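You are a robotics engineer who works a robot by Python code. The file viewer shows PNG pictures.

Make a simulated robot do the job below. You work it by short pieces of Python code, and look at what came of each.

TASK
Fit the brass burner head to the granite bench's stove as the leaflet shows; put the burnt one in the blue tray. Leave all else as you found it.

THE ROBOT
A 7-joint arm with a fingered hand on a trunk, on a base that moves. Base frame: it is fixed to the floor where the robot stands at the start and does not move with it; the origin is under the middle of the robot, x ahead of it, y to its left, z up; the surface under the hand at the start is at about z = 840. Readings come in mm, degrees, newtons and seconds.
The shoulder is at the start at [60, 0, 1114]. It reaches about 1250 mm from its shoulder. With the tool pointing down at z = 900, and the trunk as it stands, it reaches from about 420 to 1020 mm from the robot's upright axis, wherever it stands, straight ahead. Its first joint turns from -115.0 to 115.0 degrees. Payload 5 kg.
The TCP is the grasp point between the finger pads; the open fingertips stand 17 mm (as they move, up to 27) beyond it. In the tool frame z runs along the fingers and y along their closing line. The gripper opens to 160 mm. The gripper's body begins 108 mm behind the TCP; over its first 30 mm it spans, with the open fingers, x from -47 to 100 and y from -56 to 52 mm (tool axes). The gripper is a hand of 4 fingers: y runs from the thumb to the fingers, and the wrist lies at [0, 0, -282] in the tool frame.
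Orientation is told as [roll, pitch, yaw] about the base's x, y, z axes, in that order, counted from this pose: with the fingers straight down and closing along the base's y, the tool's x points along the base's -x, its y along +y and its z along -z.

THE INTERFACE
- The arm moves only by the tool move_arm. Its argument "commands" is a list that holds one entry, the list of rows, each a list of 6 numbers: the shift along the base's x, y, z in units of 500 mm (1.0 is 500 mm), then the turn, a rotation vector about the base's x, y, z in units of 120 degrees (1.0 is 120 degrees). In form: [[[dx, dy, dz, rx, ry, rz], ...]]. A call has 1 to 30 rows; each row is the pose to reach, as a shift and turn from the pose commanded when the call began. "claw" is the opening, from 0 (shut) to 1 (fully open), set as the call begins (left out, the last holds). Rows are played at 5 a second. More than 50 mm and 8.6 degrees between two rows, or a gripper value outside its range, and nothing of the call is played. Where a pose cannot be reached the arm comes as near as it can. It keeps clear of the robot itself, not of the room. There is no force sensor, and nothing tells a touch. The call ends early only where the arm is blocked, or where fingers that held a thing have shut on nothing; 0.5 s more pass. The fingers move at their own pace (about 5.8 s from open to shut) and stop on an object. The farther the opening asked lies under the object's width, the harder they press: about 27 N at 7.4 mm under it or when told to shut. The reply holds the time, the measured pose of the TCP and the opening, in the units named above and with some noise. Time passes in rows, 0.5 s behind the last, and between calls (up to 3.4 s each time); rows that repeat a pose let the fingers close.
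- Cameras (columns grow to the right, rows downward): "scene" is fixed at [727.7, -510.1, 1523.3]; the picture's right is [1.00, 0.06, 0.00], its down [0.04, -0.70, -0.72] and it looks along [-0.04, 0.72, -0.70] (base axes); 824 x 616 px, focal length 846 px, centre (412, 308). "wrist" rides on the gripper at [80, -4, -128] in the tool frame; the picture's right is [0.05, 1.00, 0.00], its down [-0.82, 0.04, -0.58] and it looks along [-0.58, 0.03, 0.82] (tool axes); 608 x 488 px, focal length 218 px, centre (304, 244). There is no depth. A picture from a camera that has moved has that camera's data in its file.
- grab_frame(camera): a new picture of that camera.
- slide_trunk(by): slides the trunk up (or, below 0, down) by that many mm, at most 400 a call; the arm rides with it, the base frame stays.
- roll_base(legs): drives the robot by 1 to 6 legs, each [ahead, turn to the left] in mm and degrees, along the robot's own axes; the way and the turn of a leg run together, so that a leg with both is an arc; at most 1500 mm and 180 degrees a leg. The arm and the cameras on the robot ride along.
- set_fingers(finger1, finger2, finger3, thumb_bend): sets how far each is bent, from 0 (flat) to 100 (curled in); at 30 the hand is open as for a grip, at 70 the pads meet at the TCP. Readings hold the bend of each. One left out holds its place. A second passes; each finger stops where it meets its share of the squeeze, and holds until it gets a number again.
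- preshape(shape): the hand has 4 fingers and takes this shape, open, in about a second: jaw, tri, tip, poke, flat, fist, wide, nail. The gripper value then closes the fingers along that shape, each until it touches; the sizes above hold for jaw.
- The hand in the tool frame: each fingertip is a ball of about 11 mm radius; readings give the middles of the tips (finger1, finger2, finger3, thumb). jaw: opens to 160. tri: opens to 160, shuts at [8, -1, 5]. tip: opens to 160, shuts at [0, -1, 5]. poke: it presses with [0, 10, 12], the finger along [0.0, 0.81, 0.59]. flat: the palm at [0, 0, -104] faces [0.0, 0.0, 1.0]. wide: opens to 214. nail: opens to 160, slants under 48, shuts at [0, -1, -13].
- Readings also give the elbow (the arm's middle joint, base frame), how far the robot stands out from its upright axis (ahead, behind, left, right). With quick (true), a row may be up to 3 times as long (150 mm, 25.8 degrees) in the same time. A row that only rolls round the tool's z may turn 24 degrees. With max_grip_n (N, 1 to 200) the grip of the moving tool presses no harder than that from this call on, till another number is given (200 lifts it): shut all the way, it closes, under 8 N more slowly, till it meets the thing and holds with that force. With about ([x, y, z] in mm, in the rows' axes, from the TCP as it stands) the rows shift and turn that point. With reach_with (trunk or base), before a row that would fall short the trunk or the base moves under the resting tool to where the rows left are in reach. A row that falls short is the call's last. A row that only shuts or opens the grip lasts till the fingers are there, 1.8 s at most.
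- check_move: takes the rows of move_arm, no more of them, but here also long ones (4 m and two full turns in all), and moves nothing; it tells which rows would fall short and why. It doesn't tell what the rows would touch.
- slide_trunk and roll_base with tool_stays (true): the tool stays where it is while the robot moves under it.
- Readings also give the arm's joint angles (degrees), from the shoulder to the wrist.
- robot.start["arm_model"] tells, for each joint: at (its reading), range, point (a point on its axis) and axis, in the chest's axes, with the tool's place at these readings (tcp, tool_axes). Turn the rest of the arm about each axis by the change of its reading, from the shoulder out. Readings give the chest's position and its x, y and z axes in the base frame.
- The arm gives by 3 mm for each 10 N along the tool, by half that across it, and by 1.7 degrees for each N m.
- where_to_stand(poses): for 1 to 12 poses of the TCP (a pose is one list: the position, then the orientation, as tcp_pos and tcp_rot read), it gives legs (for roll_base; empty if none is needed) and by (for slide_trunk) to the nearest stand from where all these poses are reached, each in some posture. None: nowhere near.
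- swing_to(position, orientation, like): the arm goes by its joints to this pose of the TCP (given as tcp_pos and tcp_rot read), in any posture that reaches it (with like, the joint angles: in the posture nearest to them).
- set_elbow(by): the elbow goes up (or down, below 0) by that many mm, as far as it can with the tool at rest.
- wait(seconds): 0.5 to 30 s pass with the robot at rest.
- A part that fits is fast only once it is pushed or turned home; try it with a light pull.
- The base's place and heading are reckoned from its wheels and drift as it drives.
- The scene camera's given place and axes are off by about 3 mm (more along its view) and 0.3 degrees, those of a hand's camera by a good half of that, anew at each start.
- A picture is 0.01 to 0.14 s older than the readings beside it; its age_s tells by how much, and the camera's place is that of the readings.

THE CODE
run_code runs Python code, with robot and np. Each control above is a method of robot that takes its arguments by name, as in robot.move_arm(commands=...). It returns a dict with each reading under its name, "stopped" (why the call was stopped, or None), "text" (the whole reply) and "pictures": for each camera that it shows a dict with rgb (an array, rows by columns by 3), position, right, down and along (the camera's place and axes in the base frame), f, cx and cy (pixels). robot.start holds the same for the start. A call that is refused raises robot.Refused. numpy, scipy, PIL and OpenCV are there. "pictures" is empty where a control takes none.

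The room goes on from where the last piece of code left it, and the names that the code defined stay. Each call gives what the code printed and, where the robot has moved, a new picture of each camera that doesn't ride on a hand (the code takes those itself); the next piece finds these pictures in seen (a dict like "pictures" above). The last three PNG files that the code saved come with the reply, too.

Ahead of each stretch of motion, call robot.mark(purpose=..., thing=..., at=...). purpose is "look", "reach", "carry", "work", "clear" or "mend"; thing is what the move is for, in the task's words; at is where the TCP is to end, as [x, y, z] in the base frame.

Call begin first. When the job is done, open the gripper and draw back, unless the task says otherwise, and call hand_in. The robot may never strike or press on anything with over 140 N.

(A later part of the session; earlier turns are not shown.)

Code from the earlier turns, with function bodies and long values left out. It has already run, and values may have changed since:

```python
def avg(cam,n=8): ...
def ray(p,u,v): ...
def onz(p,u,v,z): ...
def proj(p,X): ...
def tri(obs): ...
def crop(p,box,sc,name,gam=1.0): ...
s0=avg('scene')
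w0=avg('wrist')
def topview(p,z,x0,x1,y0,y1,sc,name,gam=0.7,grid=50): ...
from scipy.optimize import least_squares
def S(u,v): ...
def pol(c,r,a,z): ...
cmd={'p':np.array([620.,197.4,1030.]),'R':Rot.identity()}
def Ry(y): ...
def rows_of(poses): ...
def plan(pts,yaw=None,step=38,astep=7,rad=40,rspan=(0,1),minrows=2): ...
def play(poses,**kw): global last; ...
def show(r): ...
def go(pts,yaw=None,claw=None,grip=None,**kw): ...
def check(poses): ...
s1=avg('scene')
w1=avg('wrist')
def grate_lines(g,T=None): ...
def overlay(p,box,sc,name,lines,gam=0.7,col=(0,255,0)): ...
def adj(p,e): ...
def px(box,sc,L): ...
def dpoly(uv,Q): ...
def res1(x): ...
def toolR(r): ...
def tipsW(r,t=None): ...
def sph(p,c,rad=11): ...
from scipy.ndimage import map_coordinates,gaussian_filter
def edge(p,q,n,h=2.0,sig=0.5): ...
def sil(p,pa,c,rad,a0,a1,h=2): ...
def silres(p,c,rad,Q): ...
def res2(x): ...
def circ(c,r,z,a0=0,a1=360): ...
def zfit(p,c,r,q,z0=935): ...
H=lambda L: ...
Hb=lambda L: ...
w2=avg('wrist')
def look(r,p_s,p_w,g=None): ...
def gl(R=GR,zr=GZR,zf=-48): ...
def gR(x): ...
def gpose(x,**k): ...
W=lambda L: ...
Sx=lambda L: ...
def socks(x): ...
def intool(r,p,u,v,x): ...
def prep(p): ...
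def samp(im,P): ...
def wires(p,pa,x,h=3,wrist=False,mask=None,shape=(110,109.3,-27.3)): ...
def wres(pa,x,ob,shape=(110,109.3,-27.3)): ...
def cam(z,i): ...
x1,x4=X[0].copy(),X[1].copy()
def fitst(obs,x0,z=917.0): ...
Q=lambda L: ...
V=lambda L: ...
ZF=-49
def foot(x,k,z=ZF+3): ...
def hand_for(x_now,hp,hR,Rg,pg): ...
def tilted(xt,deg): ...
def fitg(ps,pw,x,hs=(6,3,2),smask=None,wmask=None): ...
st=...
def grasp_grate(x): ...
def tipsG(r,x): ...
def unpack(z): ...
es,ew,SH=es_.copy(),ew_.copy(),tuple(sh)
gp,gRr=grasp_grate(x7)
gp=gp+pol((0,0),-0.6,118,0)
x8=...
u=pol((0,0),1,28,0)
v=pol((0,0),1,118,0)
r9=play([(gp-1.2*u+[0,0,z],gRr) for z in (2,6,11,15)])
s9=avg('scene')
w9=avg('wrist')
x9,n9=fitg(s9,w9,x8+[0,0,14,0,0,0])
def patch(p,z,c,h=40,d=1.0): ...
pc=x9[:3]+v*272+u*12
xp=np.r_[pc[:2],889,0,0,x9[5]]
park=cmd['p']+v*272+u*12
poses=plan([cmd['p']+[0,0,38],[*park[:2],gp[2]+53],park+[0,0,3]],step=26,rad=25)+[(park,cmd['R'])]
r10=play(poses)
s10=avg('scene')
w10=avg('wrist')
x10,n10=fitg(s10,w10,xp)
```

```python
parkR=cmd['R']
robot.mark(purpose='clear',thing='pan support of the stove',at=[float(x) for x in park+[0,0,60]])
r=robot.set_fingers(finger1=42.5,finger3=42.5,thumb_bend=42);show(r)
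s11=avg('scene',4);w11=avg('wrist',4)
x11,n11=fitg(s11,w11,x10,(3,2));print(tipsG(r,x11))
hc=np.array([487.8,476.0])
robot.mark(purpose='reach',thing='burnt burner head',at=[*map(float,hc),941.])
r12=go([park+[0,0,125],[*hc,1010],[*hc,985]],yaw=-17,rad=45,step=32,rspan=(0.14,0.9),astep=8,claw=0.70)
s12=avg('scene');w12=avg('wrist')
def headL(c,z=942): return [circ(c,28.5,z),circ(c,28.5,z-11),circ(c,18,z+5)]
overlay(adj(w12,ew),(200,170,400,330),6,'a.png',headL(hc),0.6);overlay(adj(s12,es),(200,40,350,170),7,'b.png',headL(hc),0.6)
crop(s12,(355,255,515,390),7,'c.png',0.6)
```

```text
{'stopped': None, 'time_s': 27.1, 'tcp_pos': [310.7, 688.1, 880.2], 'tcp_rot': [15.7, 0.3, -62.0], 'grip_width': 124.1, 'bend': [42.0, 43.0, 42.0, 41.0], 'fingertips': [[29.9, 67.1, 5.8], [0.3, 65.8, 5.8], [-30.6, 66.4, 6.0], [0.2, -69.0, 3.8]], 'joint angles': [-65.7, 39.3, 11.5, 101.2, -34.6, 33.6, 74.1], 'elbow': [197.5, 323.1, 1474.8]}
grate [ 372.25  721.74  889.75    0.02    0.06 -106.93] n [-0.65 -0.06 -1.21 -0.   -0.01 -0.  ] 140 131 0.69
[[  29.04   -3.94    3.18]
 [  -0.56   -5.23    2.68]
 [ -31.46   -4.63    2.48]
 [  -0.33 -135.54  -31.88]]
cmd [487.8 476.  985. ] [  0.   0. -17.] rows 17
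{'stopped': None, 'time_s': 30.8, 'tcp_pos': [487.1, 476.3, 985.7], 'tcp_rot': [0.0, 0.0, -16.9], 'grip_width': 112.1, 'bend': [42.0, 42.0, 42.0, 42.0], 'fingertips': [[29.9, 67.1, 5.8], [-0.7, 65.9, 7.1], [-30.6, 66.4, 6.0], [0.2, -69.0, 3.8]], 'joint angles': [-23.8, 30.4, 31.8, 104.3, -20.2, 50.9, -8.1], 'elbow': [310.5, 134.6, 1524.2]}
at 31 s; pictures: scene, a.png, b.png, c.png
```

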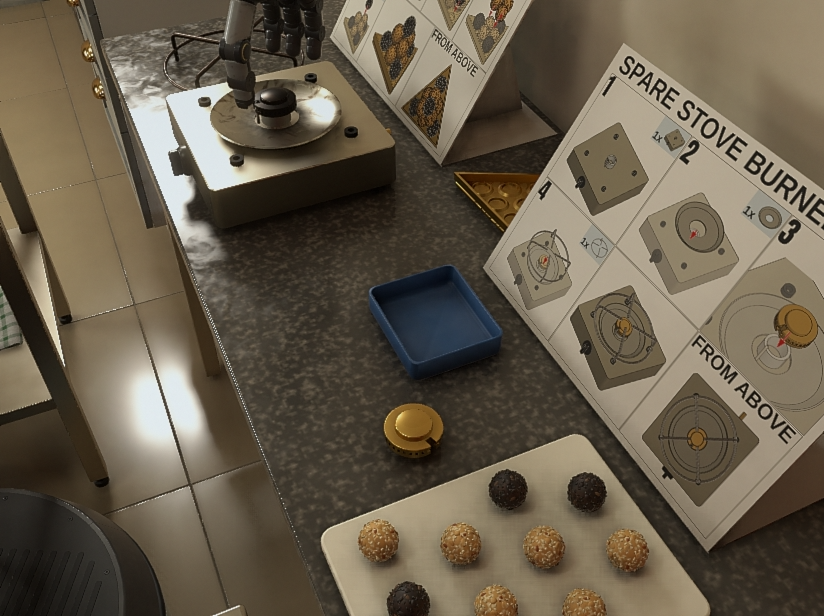

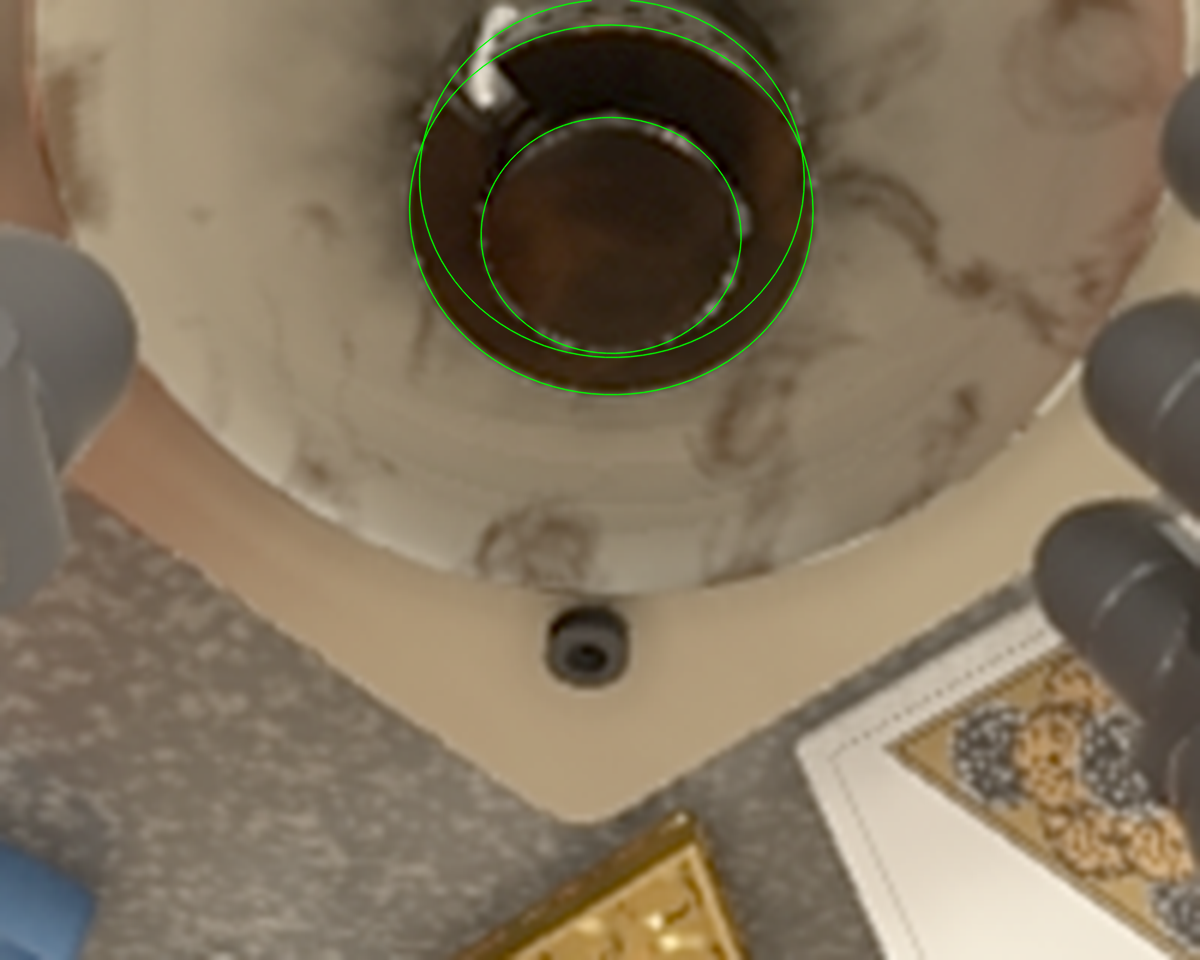

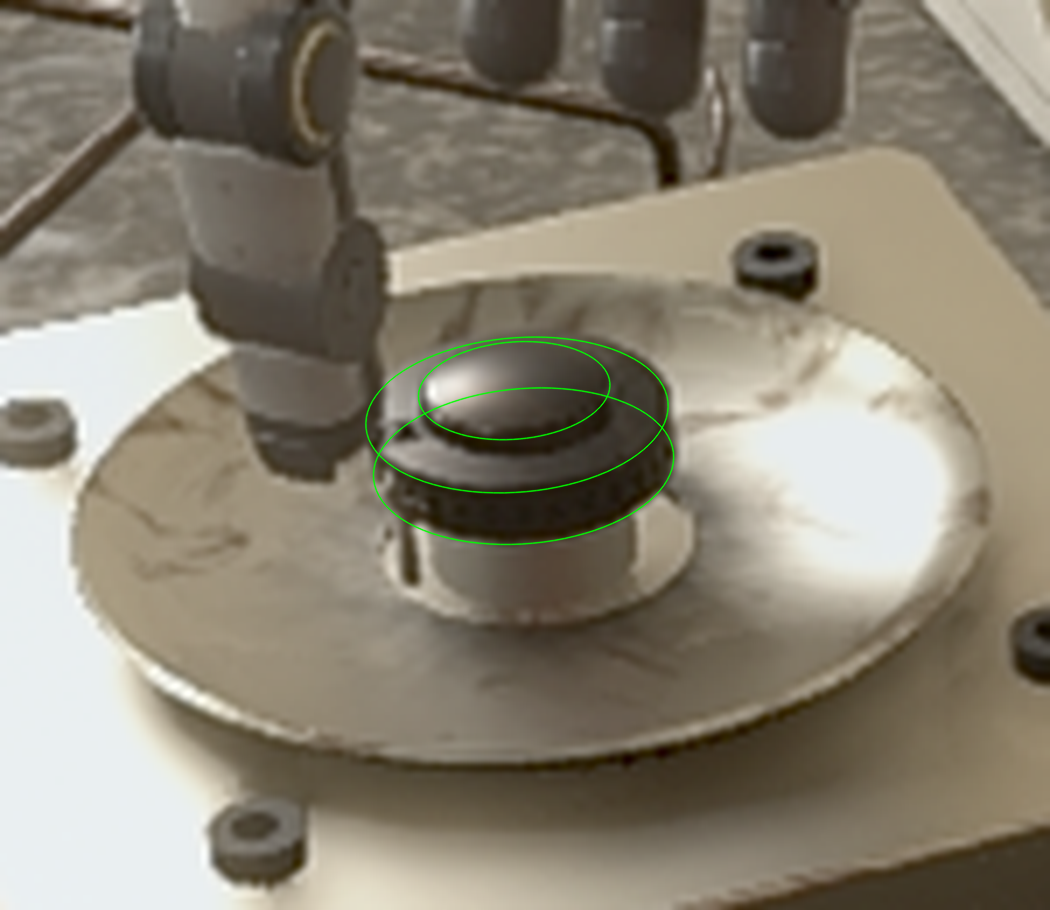

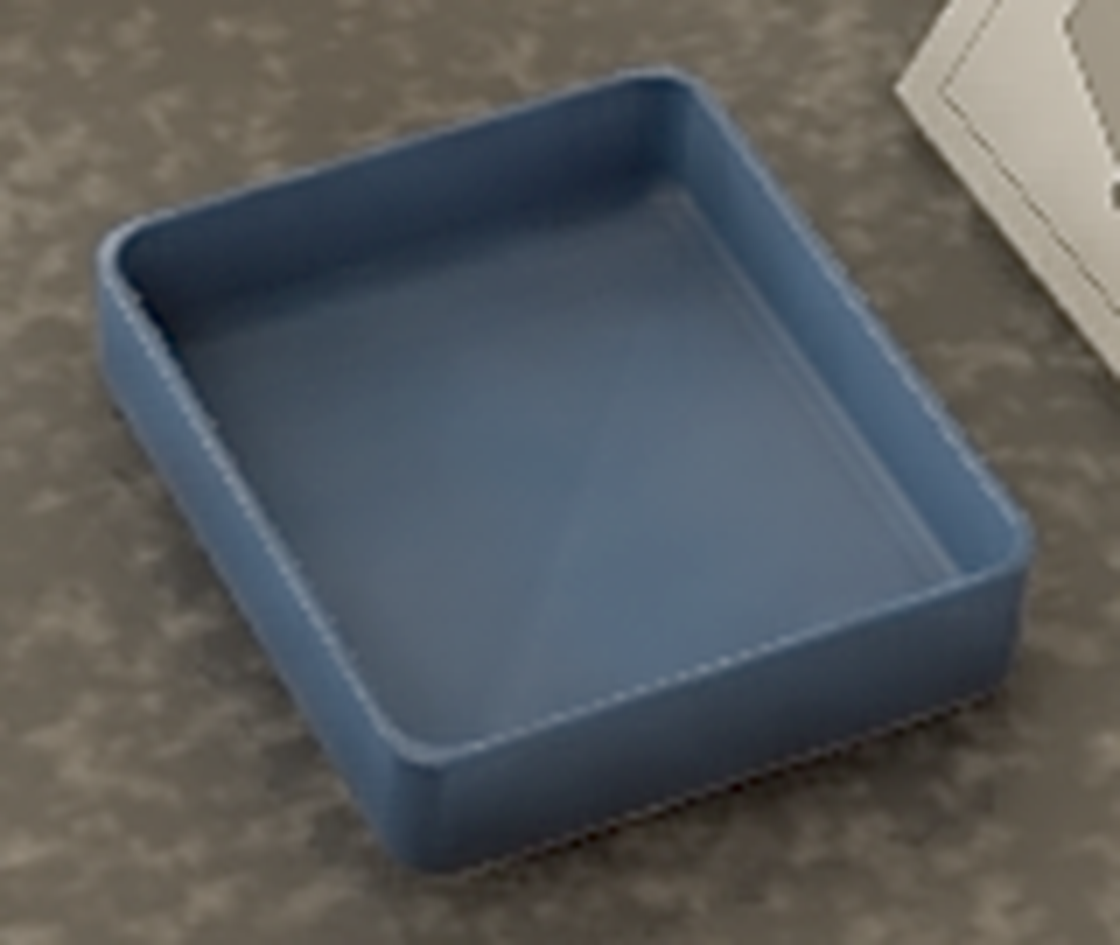

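```python
hc=np.array([488.1,476.0])
robot.mark(purpose='reach',thing='burnt burner head',at=[*map(float,hc),941.])
go([[*hc,941]],claw=0.45,step=12)
r13=play([(cmd['p'],cmd['R'])]*2,claw=0.0)
s13=avg('scene');w13=avg('wrist')
overlay(adj(w13,ew),(190,130,420,320),5,'a.png',headL(hc),0.6);overlay(adj(s13,es),(200,40,350,170),7,'b.png',headL(hc),0.6)
s=adj(s12,es);Q=lambda L:px((355,255),7,L)
b=onz(s,*Q((432,872)),841);print(b,[ (z_,onz(s,*Q((432,765)),z_)) for z_ in (866,868,870,872)])
for q in [(300,165),(560,90),(780,190),(950,430),(850,615),(550,725),(340,660),(170,370)]:
    P=onz(s,*Q(q),870);print(P,P@u,P@v)
```

```text
cmd [488.1 476.  941. ] [  0.   0. -17.] rows 5
{'stopped': None, 'time_s': 32.3, 'tcp_pos': [487.2, 476.2, 942.1], 'tcp_rot': [0.0, 0.0, -17.0], 'grip_width': 72.2, 'bend': [53.0, 53.0, 53.0, 51.0], 'fingertips': [[30.5, 44.6, 6.5], [-0.6, 44.6, 6.2], [-29.4, 44.6, 6.3], [0.1, -49.7, 4.3]], 'joint angles': [-25.2, 33.4, 30.0, 105.7, -22.4, 46.7, -6.4], 'elbow': [328.8, 149.6, 1510.3]}
cmd [488.1 476.  941. ] [  0.   0. -17.] rows 2
{'stopped': None, 'time_s': 34.8, 'tcp_pos': [487.0, 475.8, 942.0], 'tcp_rot': [0.0, 0.0, -17.0], 'grip_width': 42.1, 'bend': [66.0, 57.0, 64.0, 57.0], 'fingertips': [[30.4, 19.1, 6.1], [0.7, 36.8, 6.2], [-30.3, 22.3, 5.1], [0.1, -38.5, 4.9]], 'joint angles': [-25.2, 33.4, 30.0, 105.8, -22.4, 46.6, -6.4], 'elbow': [328.8, 149.6, 1510.3]}
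[698.94  82.54 841.  ] [(866, array([698.89,  81.92, 866.  ])), (868, array([698.98,  80.12, 868.  ])), (870, array([699.07,  78.32, 870.  ])), (872, array([699.15,  76.51, 872.  ]))]
[670.36 209.86 870.  ] 690.4219199075656 -129.4170384956179
[712.46 230.92 870.  ] 737.4747516438417 -130.59104132381395
[749.42 208.16 870.  ] 759.4217625762566 -168.0337622274456
[776.69 153.61 870.  ] 757.8937335087705 -229.008127328919
[761.07 112.57 870.  ] 724.832336569127 -257.903308502371
[716.28  87.34 870.  ] 673.440589005956 -259.15512978644114
[684.05  98.86 870.  ] 650.3917867643362 -233.84897244220704
[653.06 160.27 870.  ] 651.8583209547975 -165.0798530319361
at 35 s; pictures: scene, a.png, b.png
```

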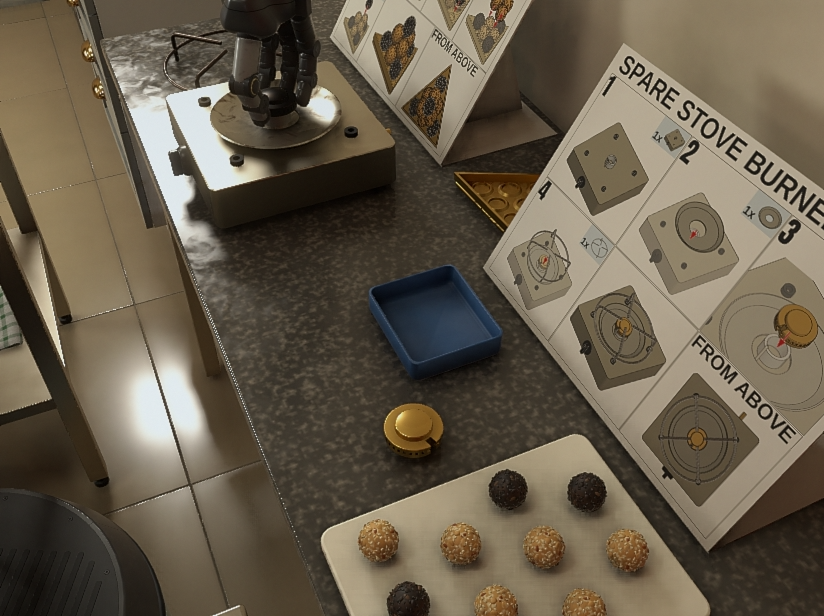

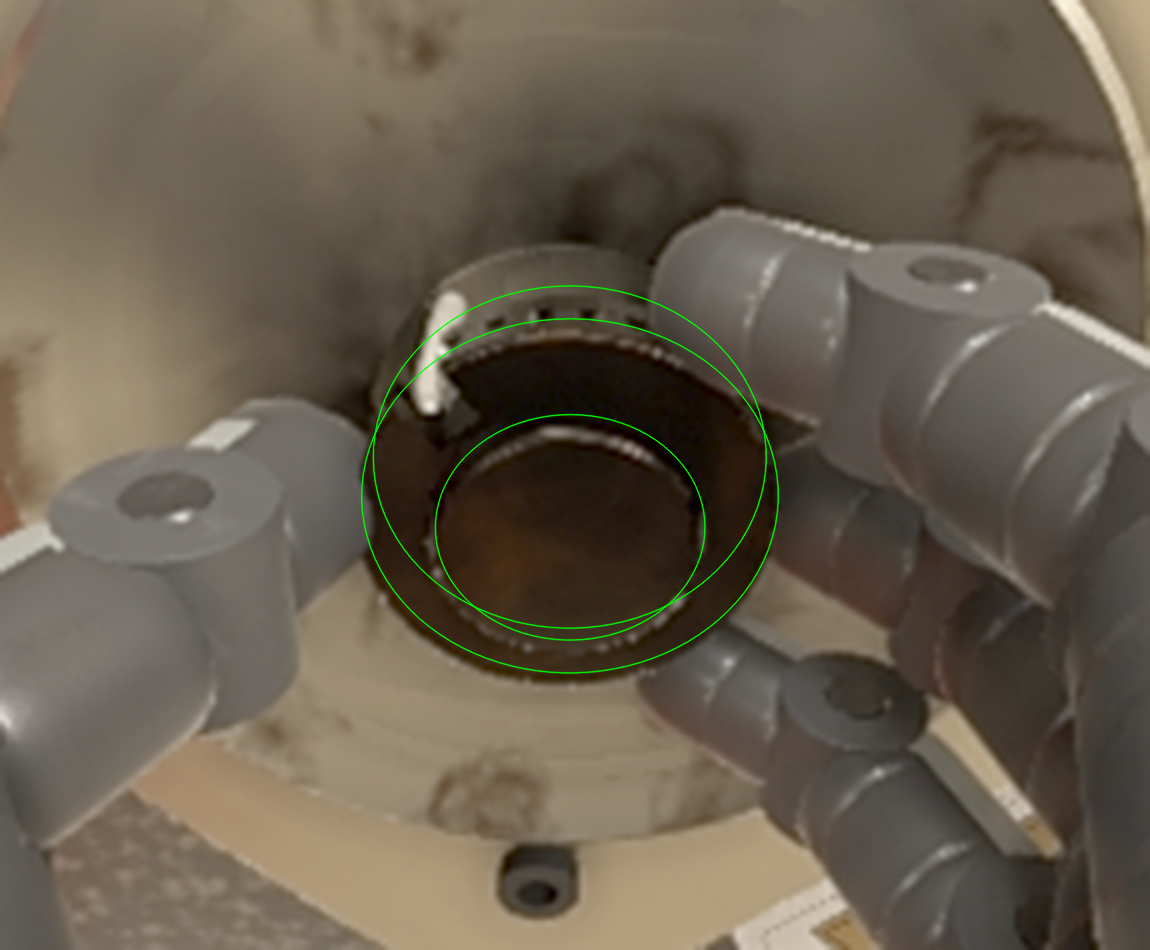

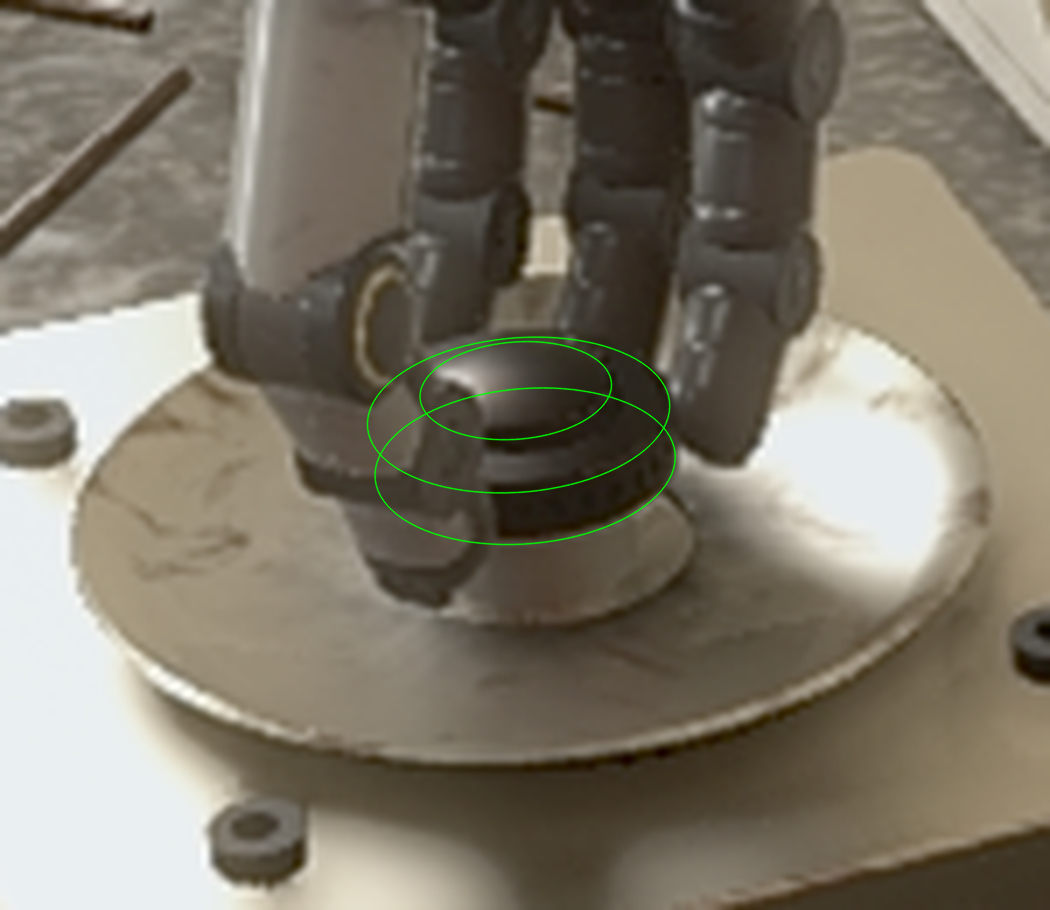

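```python
tc=np.array([713.5,161.5])-1.5*v[:2]
robot.mark(purpose='carry',thing='burnt burner head',at=[*map(float,tc),862.])
p0=cmd['p'].copy()
lead=[(p0+[0,0,z_],cmd['R']) for z_ in (3,9,17,28)]
sv=dict(cmd);cmd['p']=p0+[0,0,20]
rest=plan([p0+[0,0,55],[*tc,990],[*tc,900]],yaw=28.5,rad=60,step=38,rspan=(0.08,0.9));cmd.update(sv)
rest=[q for i,q in enumerate(rest) if i>3 or q[0][2]>p0[2]+36]
for p,R in lead+rest: print(p,R.as_euler('xyz',degrees=True)[2])
r14=play(lead+rest)
s14=avg('scene');w14=avg('wrist')
crop(w14,(0,0,608,488),2,'a.png',0.7);overlay(adj(s14,es),(230,70,330,150),10,'b.png',[circ(hc,19,931)],0.6)
crop(s14,(355,215,515,390),6,'c.png',0.6)
```

```text
[488.1 476.  944. ] -17.0
[488.1 476.  950. ] -17.0
[488.1 476.  958. ] -17.0
[488.1 476.  969. ] -17.0
[488.41 475.56 984.01] -17.0
[499.89 459.54 995.69] -15.945390672206804
[519.83 431.67 995.16] -12.064789895976729
[541.01 402.1  994.6 ] -7.9456839297223425
[562.18 372.53 994.03] -3.8265779634679604
[583.35 342.95 993.47] 0.29252800278642577
[604.52 313.38 992.91] 4.411633969040815
[625.7  283.81 992.35] 8.530739935295204
[646.87 254.23 991.79] 12.649845901549595
[668.04 224.66 991.23] 16.768951867803963
[689.21 195.09 990.57] 20.88805783405837
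[708.34 168.37 977.55] 25.007163800312746
[714.17 160.22 946.14] 28.500000000000004
[714.2  160.18 921.46] 28.500000000000004
[714.2  160.18 906.08] 28.500000000000004
[714.2  160.18 900.  ] 28.500000000000004
cmd [714.2  160.18 900.  ] [ 0.   0.  28.5] rows 20
{'stopped': None, 'time_s': 39.4, 'tcp_pos': [714.9, 159.9, 901.0], 'tcp_rot': [0.1, 0.1, 28.5], 'grip_width': 41.6, 'bend': [66.0, 57.0, 64.0, 57.0], 'fingertips': [[30.4, 19.1, 6.1], [0.7, 36.8, 6.2], [-29.7, 21.2, 6.7], [0.1, -38.5, 4.9]], 'joint angles': [12.1, 41.5, 35.7, 101.1, -31.4, 47.8, -80.1], 'elbow': [415.7, -52.4, 1465.2]}
at 39 s; pictures: scene, a.png, b.png, c.png
```

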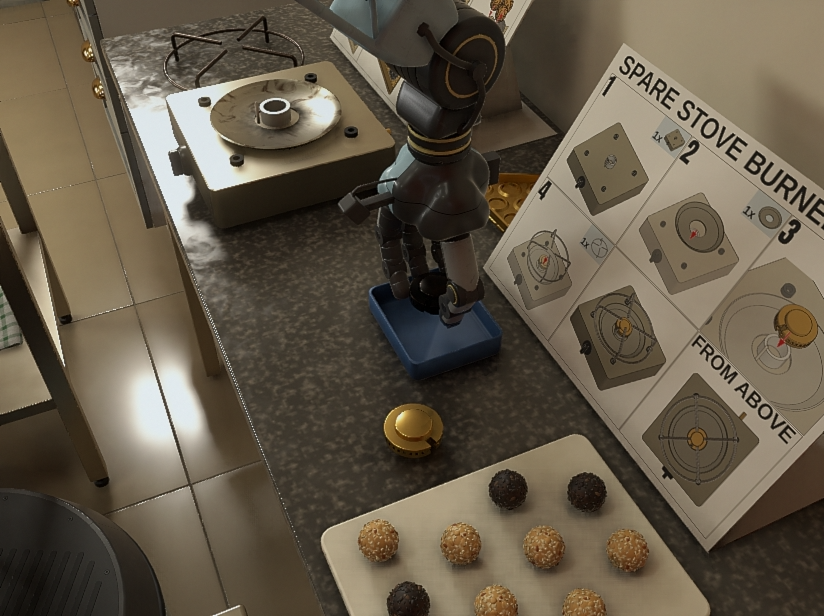

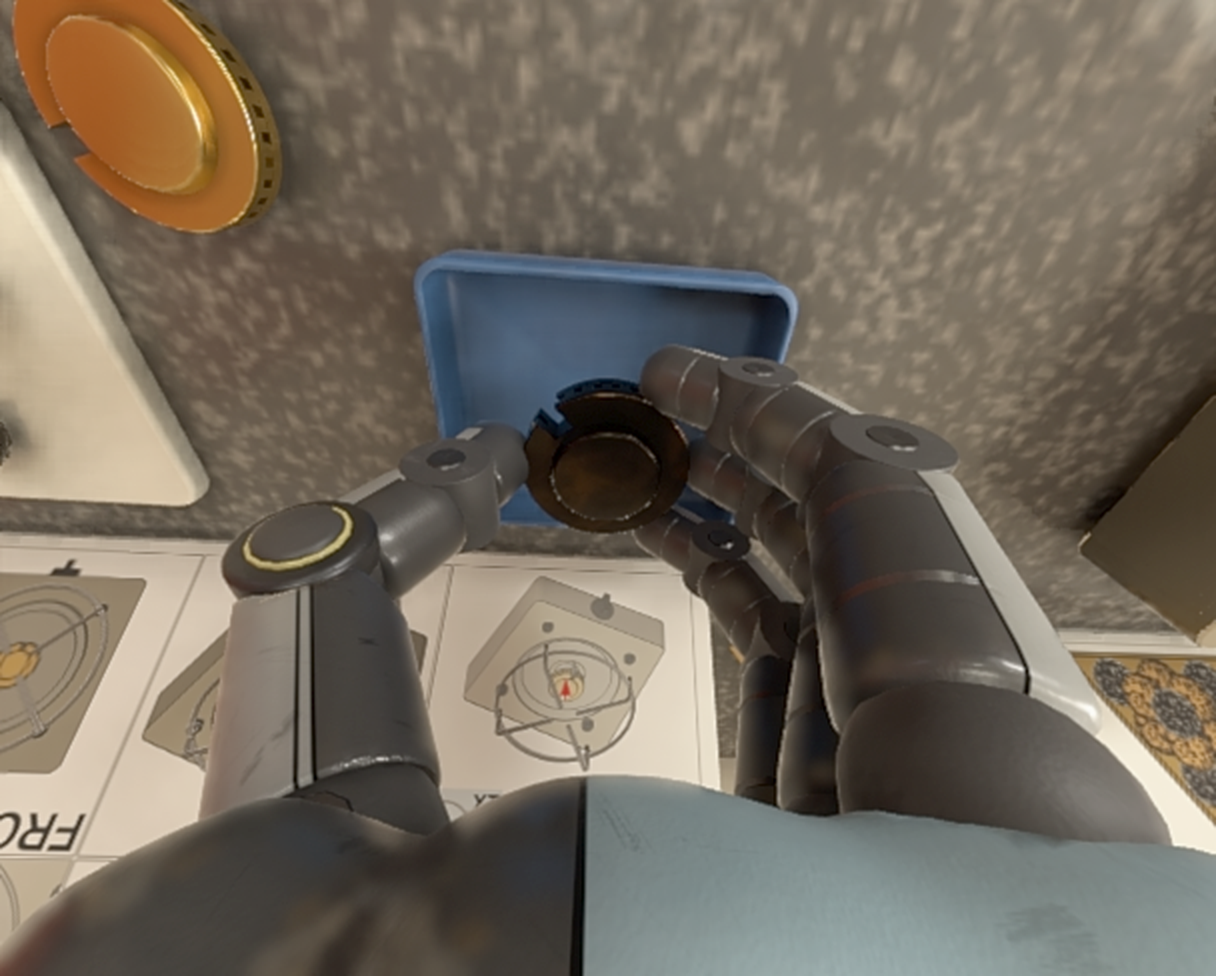

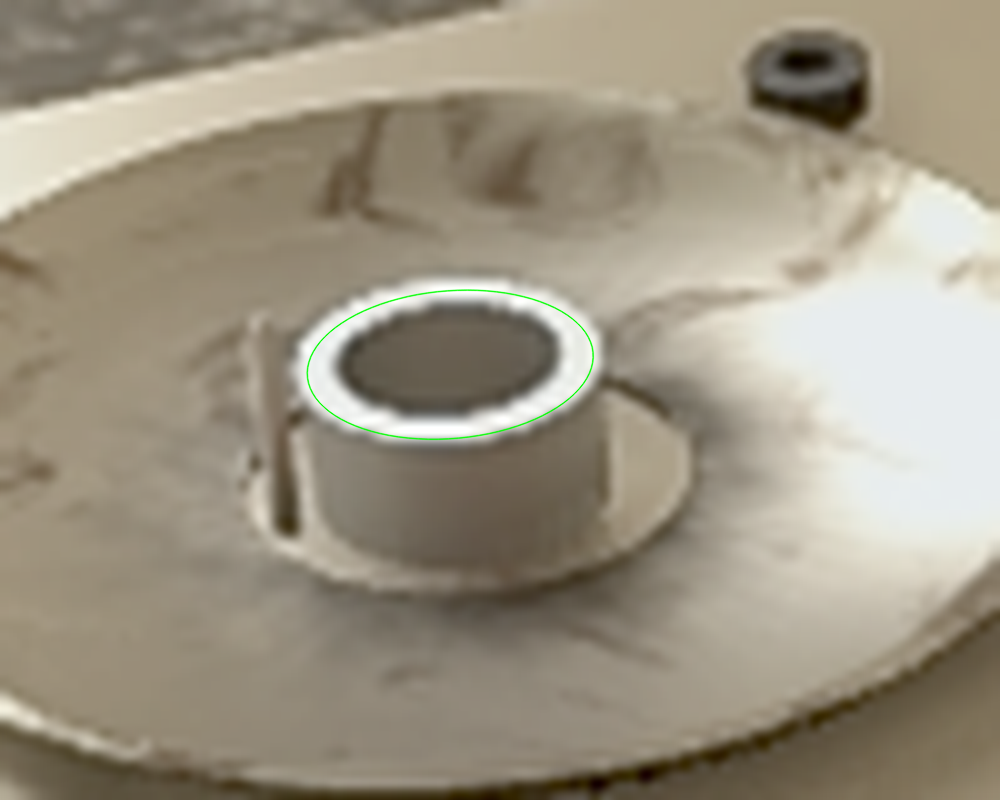

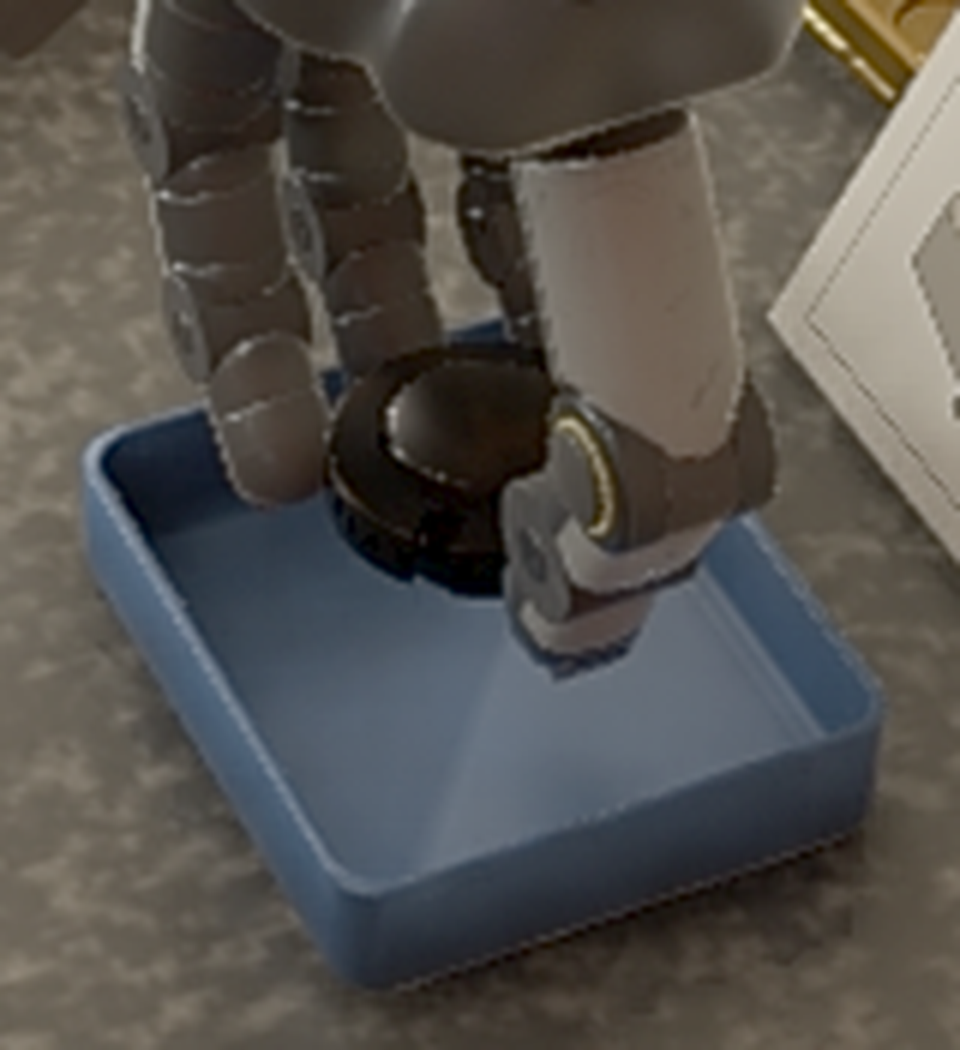

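```python
def cedges(p,pa,P,h=2,thr=8):
    uv=proj(pa,P);t=np.gradient(uv,axis=0);t/=np.linalg.norm(t,axis=1)[:,None];n=np.stack([-t[:,1],t[:,0]],1)
    im=prep(p);o=np.arange(-h,h+.01,0.1)
    f=lambda d:samp(im,uv[:,None]+(o+d)[None,:,None]*n[:,None])
    g=np.linalg.norm(f(.7)-f(-.7),axis=-1);i=g.argmax(1);q=uv+o[i][:,None]*n
    ok=(i>0)&(i<len(o)-1)&(g.max(1)>thr)&(q[:,0]>2)&(q[:,1]>2)
    return q[ok]
s=adj(s14,es);w=adj(w14,ew)
print('notch corners',tri([(s,*Hb((607,568))),(w,47/2,125/2)]),tri([(s,*Hb((668,525))),(w,75/2,159/2)]))
bs=Hb([(138,365),(190,245),(300,155),(437,128),(580,160),(690,255),(737,365),(715,460),(540,597),(437,610),(300,578),(185,485)])
bw=np.array([(15,15),(25,72),(105,190),(150,220),(200,232),(243,215),(258,165),(245,110),(215,55),(180,12)])/2
def res(x): 
    C=circ(x[:2],x[3],x[2]);return dpoly(proj(s,C),bs)+dpoly(proj(w,C),bw)
o=least_squares(res,[700,3,860,29]);print(o.x,o.fun);bh=o.x
for q in [(607,568),(668,525),(555,510),(607,472)]:
    d=onz(s,*Hb(q),bh[2])-bh[:3];print(d,np.hypot(*d[:2]),np.degrees(np.arctan2(d[1],d[0])))
print(tri([(s,*px((355,255),7,(420,758))),(w,424/2,269/2)]),tri([(s,*px((355,255),7,(115,240))),(w,790/2,292/2)]))
L=[circ(bh[:2],bh[3],bh[2]),circ(bh[:2],bh[3],bh[2]-11),circ(bh[:2],18,bh[2]+5)]
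overlay(w,(0,0,160,130),7,'a.png',L);overlay(s,(370,390,460,470),10,'b.png',L)
rect=lambda z_:np.array([np.r_[713.5,161.5,z_]+a*54*u+b*64*v for a,b in [(1,1),(1,-1),(-1,-1),(-1,1),(1,1)]])
overlay(w,(190,110,420,290),5,'c.png',[rect(868)])
```

```text
notch corners (array([718.34, -23.  , 865.81]), [array([ 0.5, -0.2]), array([-0.2, -1.2])]) (array([723.91, -17.21, 865.28]), [array([ 0.5, -0.2]), array([-0.2, -0.9])])
[701.23   0.61 865.71  28.92] [ 1.4   0.46  0.88  0.56 -0.12 -1.28 -0.58 -0.44  0.43  0.58  0.49  0.47 -0.23 -0.79  0.4   0.65  0.27  0.49 -0.01 -0.73 -0.96 -0.31]
[ 16.6  -23.76  -0.  ] 28.982014464998397 -55.06488442964544
[ 22.25 -18.35   0.  ] 28.840785510291546 -39.517853535167525
[ 11.32 -17.18   0.  ] 20.570581985128086 -56.628196460101286
[ 16.13 -12.36   0.  ] 20.321675219892192 -37.45166026560451
(array([697.49,  80.83, 868.86]), [array([ 0.3, -0.1]), array([ 0. , -0.6])]) (array([641.  , 186.74, 872.94]), [array([-0.9,  0.1]), array([-0.9,  1.5])])
at 39 s; pictures: a.png, b.png, c.png
```

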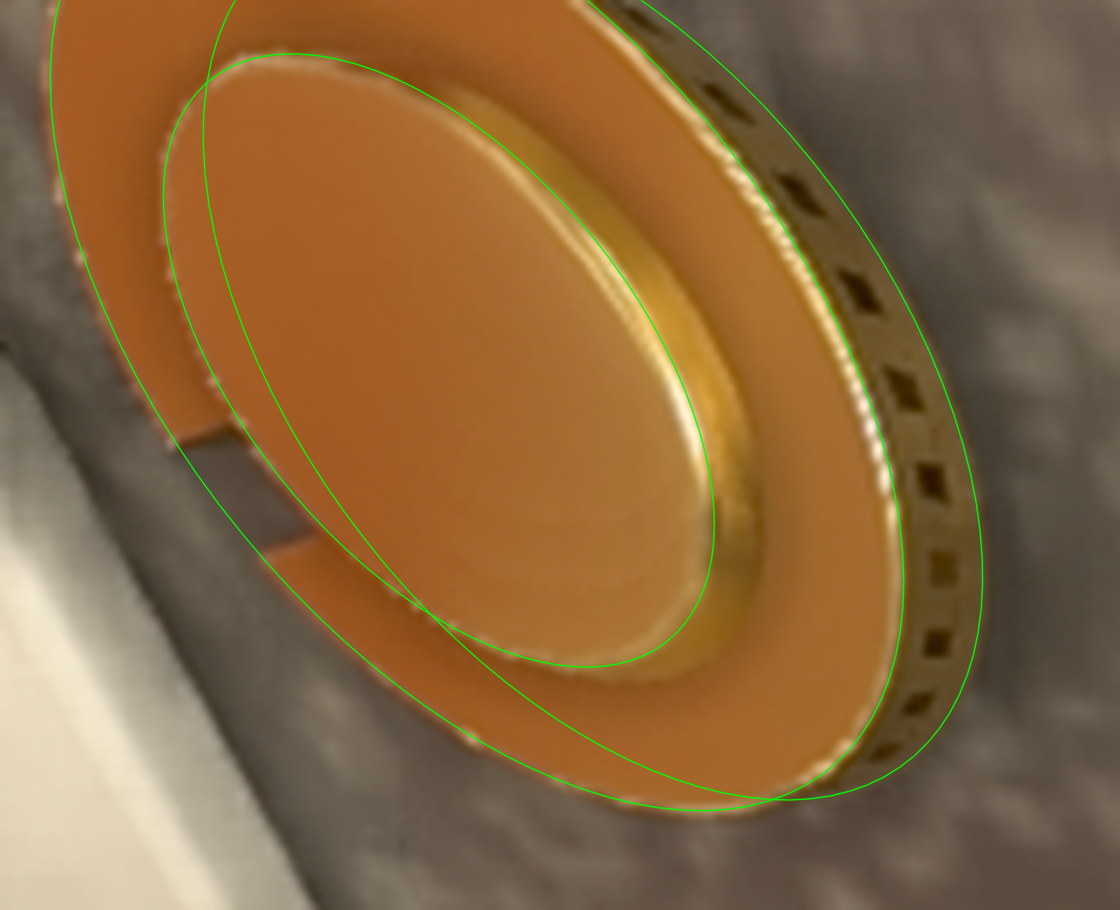

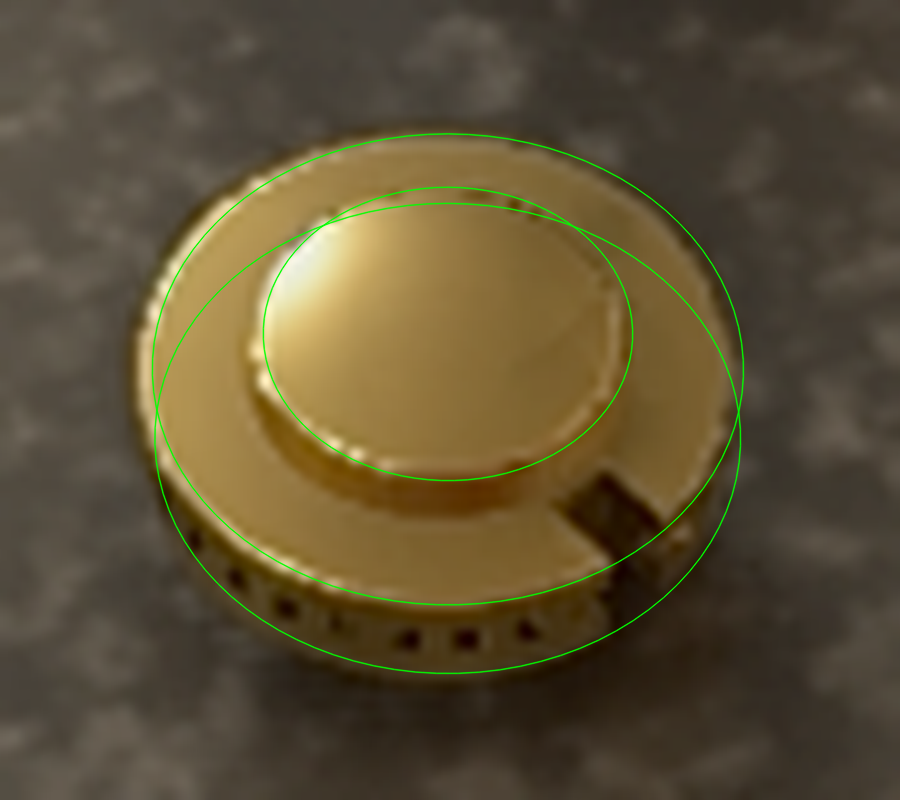

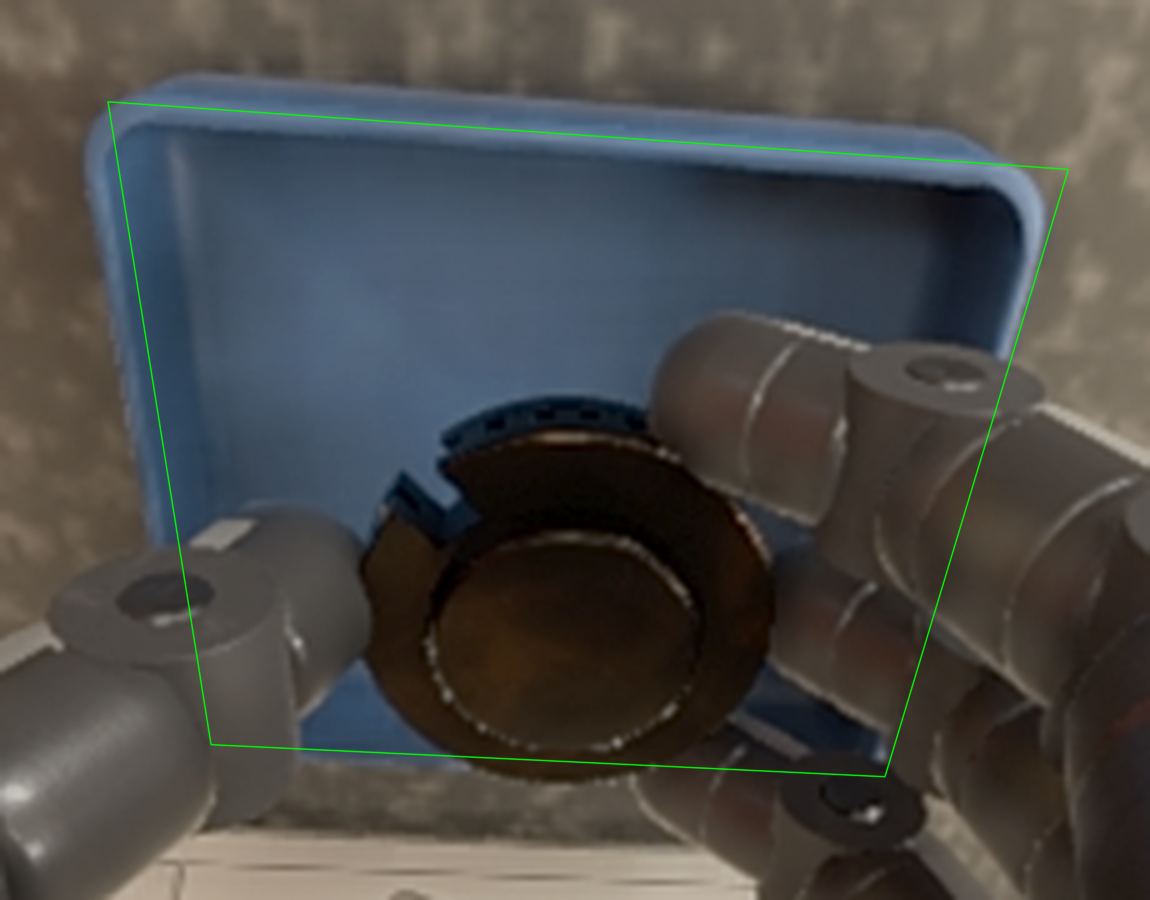

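```python
tc=tc-2*v[:2]
robot.mark(purpose='carry',thing='burnt burner head',at=[*map(float,tc),867.])
r=go([[*tc,866.5]],step=11)
robot.mark(purpose='clear',thing='burnt burner head',at=[*map(float,tc),925.])
r15=play([(cmd['p'],cmd['R'])],claw=0.42)
s15=avg('scene',4);w15=avg('wrist',4)
crop(w15,(0,0,608,488),2,'a.png',0.7);crop(s15,(355,215,515,390),6,'c.png',0.6)
```

```text
cmd [715.14 158.41 866.5 ] [ 0.   0.  28.5] rows 4
{'stopped': None, 'time_s': 40.5, 'tcp_pos': [715.1, 157.7, 870.8], 'tcp_rot': [0.1, 0.0, 28.5], 'grip_width': 41.6, 'bend': [66.0, 57.0, 64.0, 57.0], 'fingertips': [[30.4, 19.1, 6.1], [0.7, 36.8, 6.2], [-30.2, 22.3, 5.7], [0.1, -38.5, 4.9]], 'joint angles': [11.1, 43.8, 34.0, 101.4, -33.0, 45.2, -79.2], 'elbow': [428.2, -50.5, 1454.0]}
cmd [715.14 158.41 866.5 ] [ 0.   0.  28.5] rows 1
{'stopped': None, 'time_s': 42.2, 'tcp_pos': [714.2, 158.7, 868.6], 'tcp_rot': [0.2, 0.0, 28.5], 'grip_width': 68.3, 'bend': [54.0, 53.0, 54.0, 52.0], 'fingertips': [[29.4, 43.0, 5.7], [0.4, 45.9, 6.1], [-30.0, 43.2, 6.0], [-0.7, -47.1, 4.7]], 'joint angles': [11.3, 43.8, 34.1, 101.5, -32.9, 45.1, -79.3], 'elbow': [426.7, -48.5, 1449.0]}
at 42 s; pictures: scene, a.png, c.png
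```

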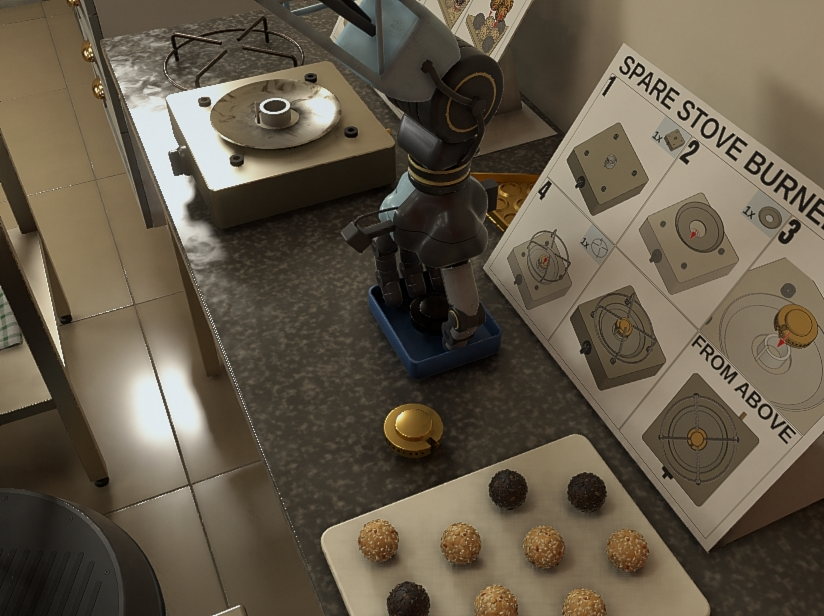

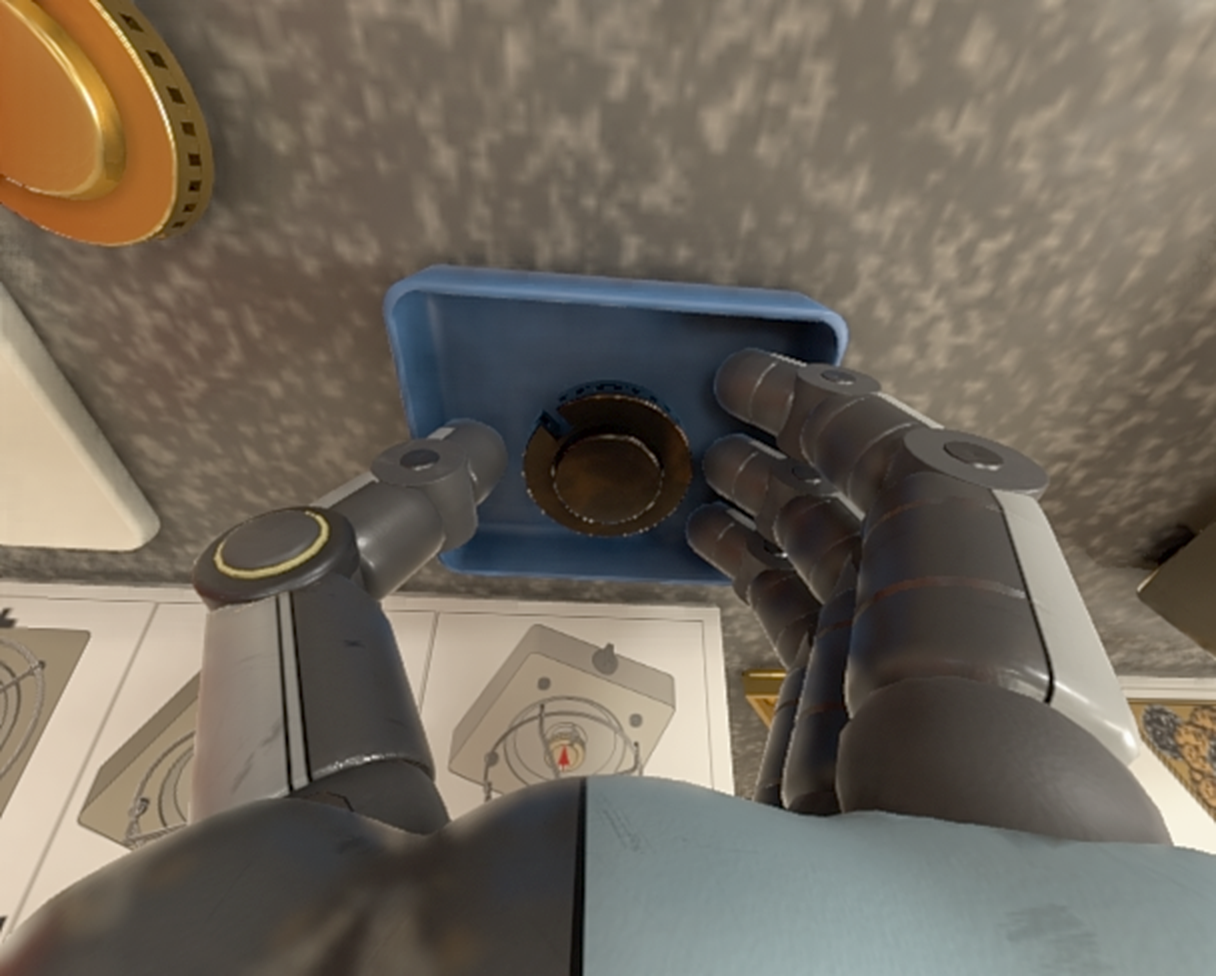

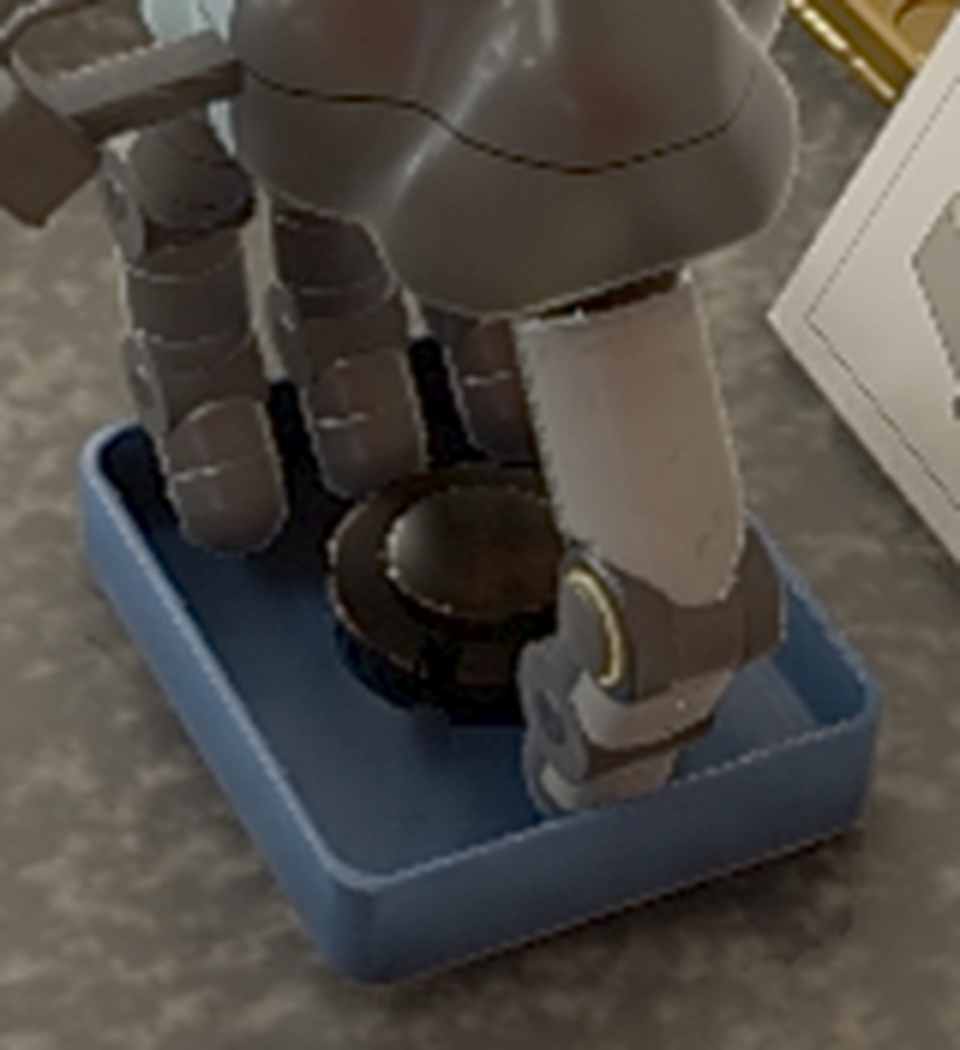

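```python
bc=np.array([700.8,0.6])
robot.mark(purpose='reach',thing='brass burner head',at=[*map(float,bc),864.])
r16=go([[*tc,925],[*bc,925],[*bc,892]],yaw=87.6,rad=26,step=26,rspan=(0.17,0.92),astep=8.2)
s16=avg('scene');w16=avg('wrist')
def notch(c,z_,a,R=29):
    e=pol((0,0),1,a,0);f=pol((0,0),1,a+90,0);C=np.r_[c[:2],z_]
    return np.array([C+e*(R-.3)+f*3.8,C+e*20.2+f*3.6,C+e*20.2-f*3.6,C+e*(R-.3)-f*3.8])
def headL(c,z_,a): return [circ(c,29,z_),circ(c,18,z_+5),notch(c,z_,a)]
overlay(adj(w16,ew),(230,140,380,290),7,'a.png',headL(bc,865.7,-47.2));overlay(adj(s16,es),(330,330,500,480),6,'b.png',headL(bc,865.7,-47.2))
```

```text
cmd [700.8   0.6 892. ] [ 0.   0.  87.6] rows 13
{'stopped': None, 'time_s': 45.3, 'tcp_pos': [701.3, 0.9, 892.3], 'tcp_rot': [0.0, -0.2, 87.5], 'grip_width': 66.7, 'bend': [53.0, 53.0, 54.0, 53.0], 'fingertips': [[29.8, 44.0, 6.4], [0.0, 44.2, 6.2], [-30.0, 43.2, 6.0], [-0.2, -46.3, 3.5]], 'joint angles': [35.7, 44.8, 48.9, 106.5, -43.9, 49.8, -142.3], 'elbow': [381.9, -188.9, 1451.0]}
at 45 s; pictures: scene, a.png, b.png
```

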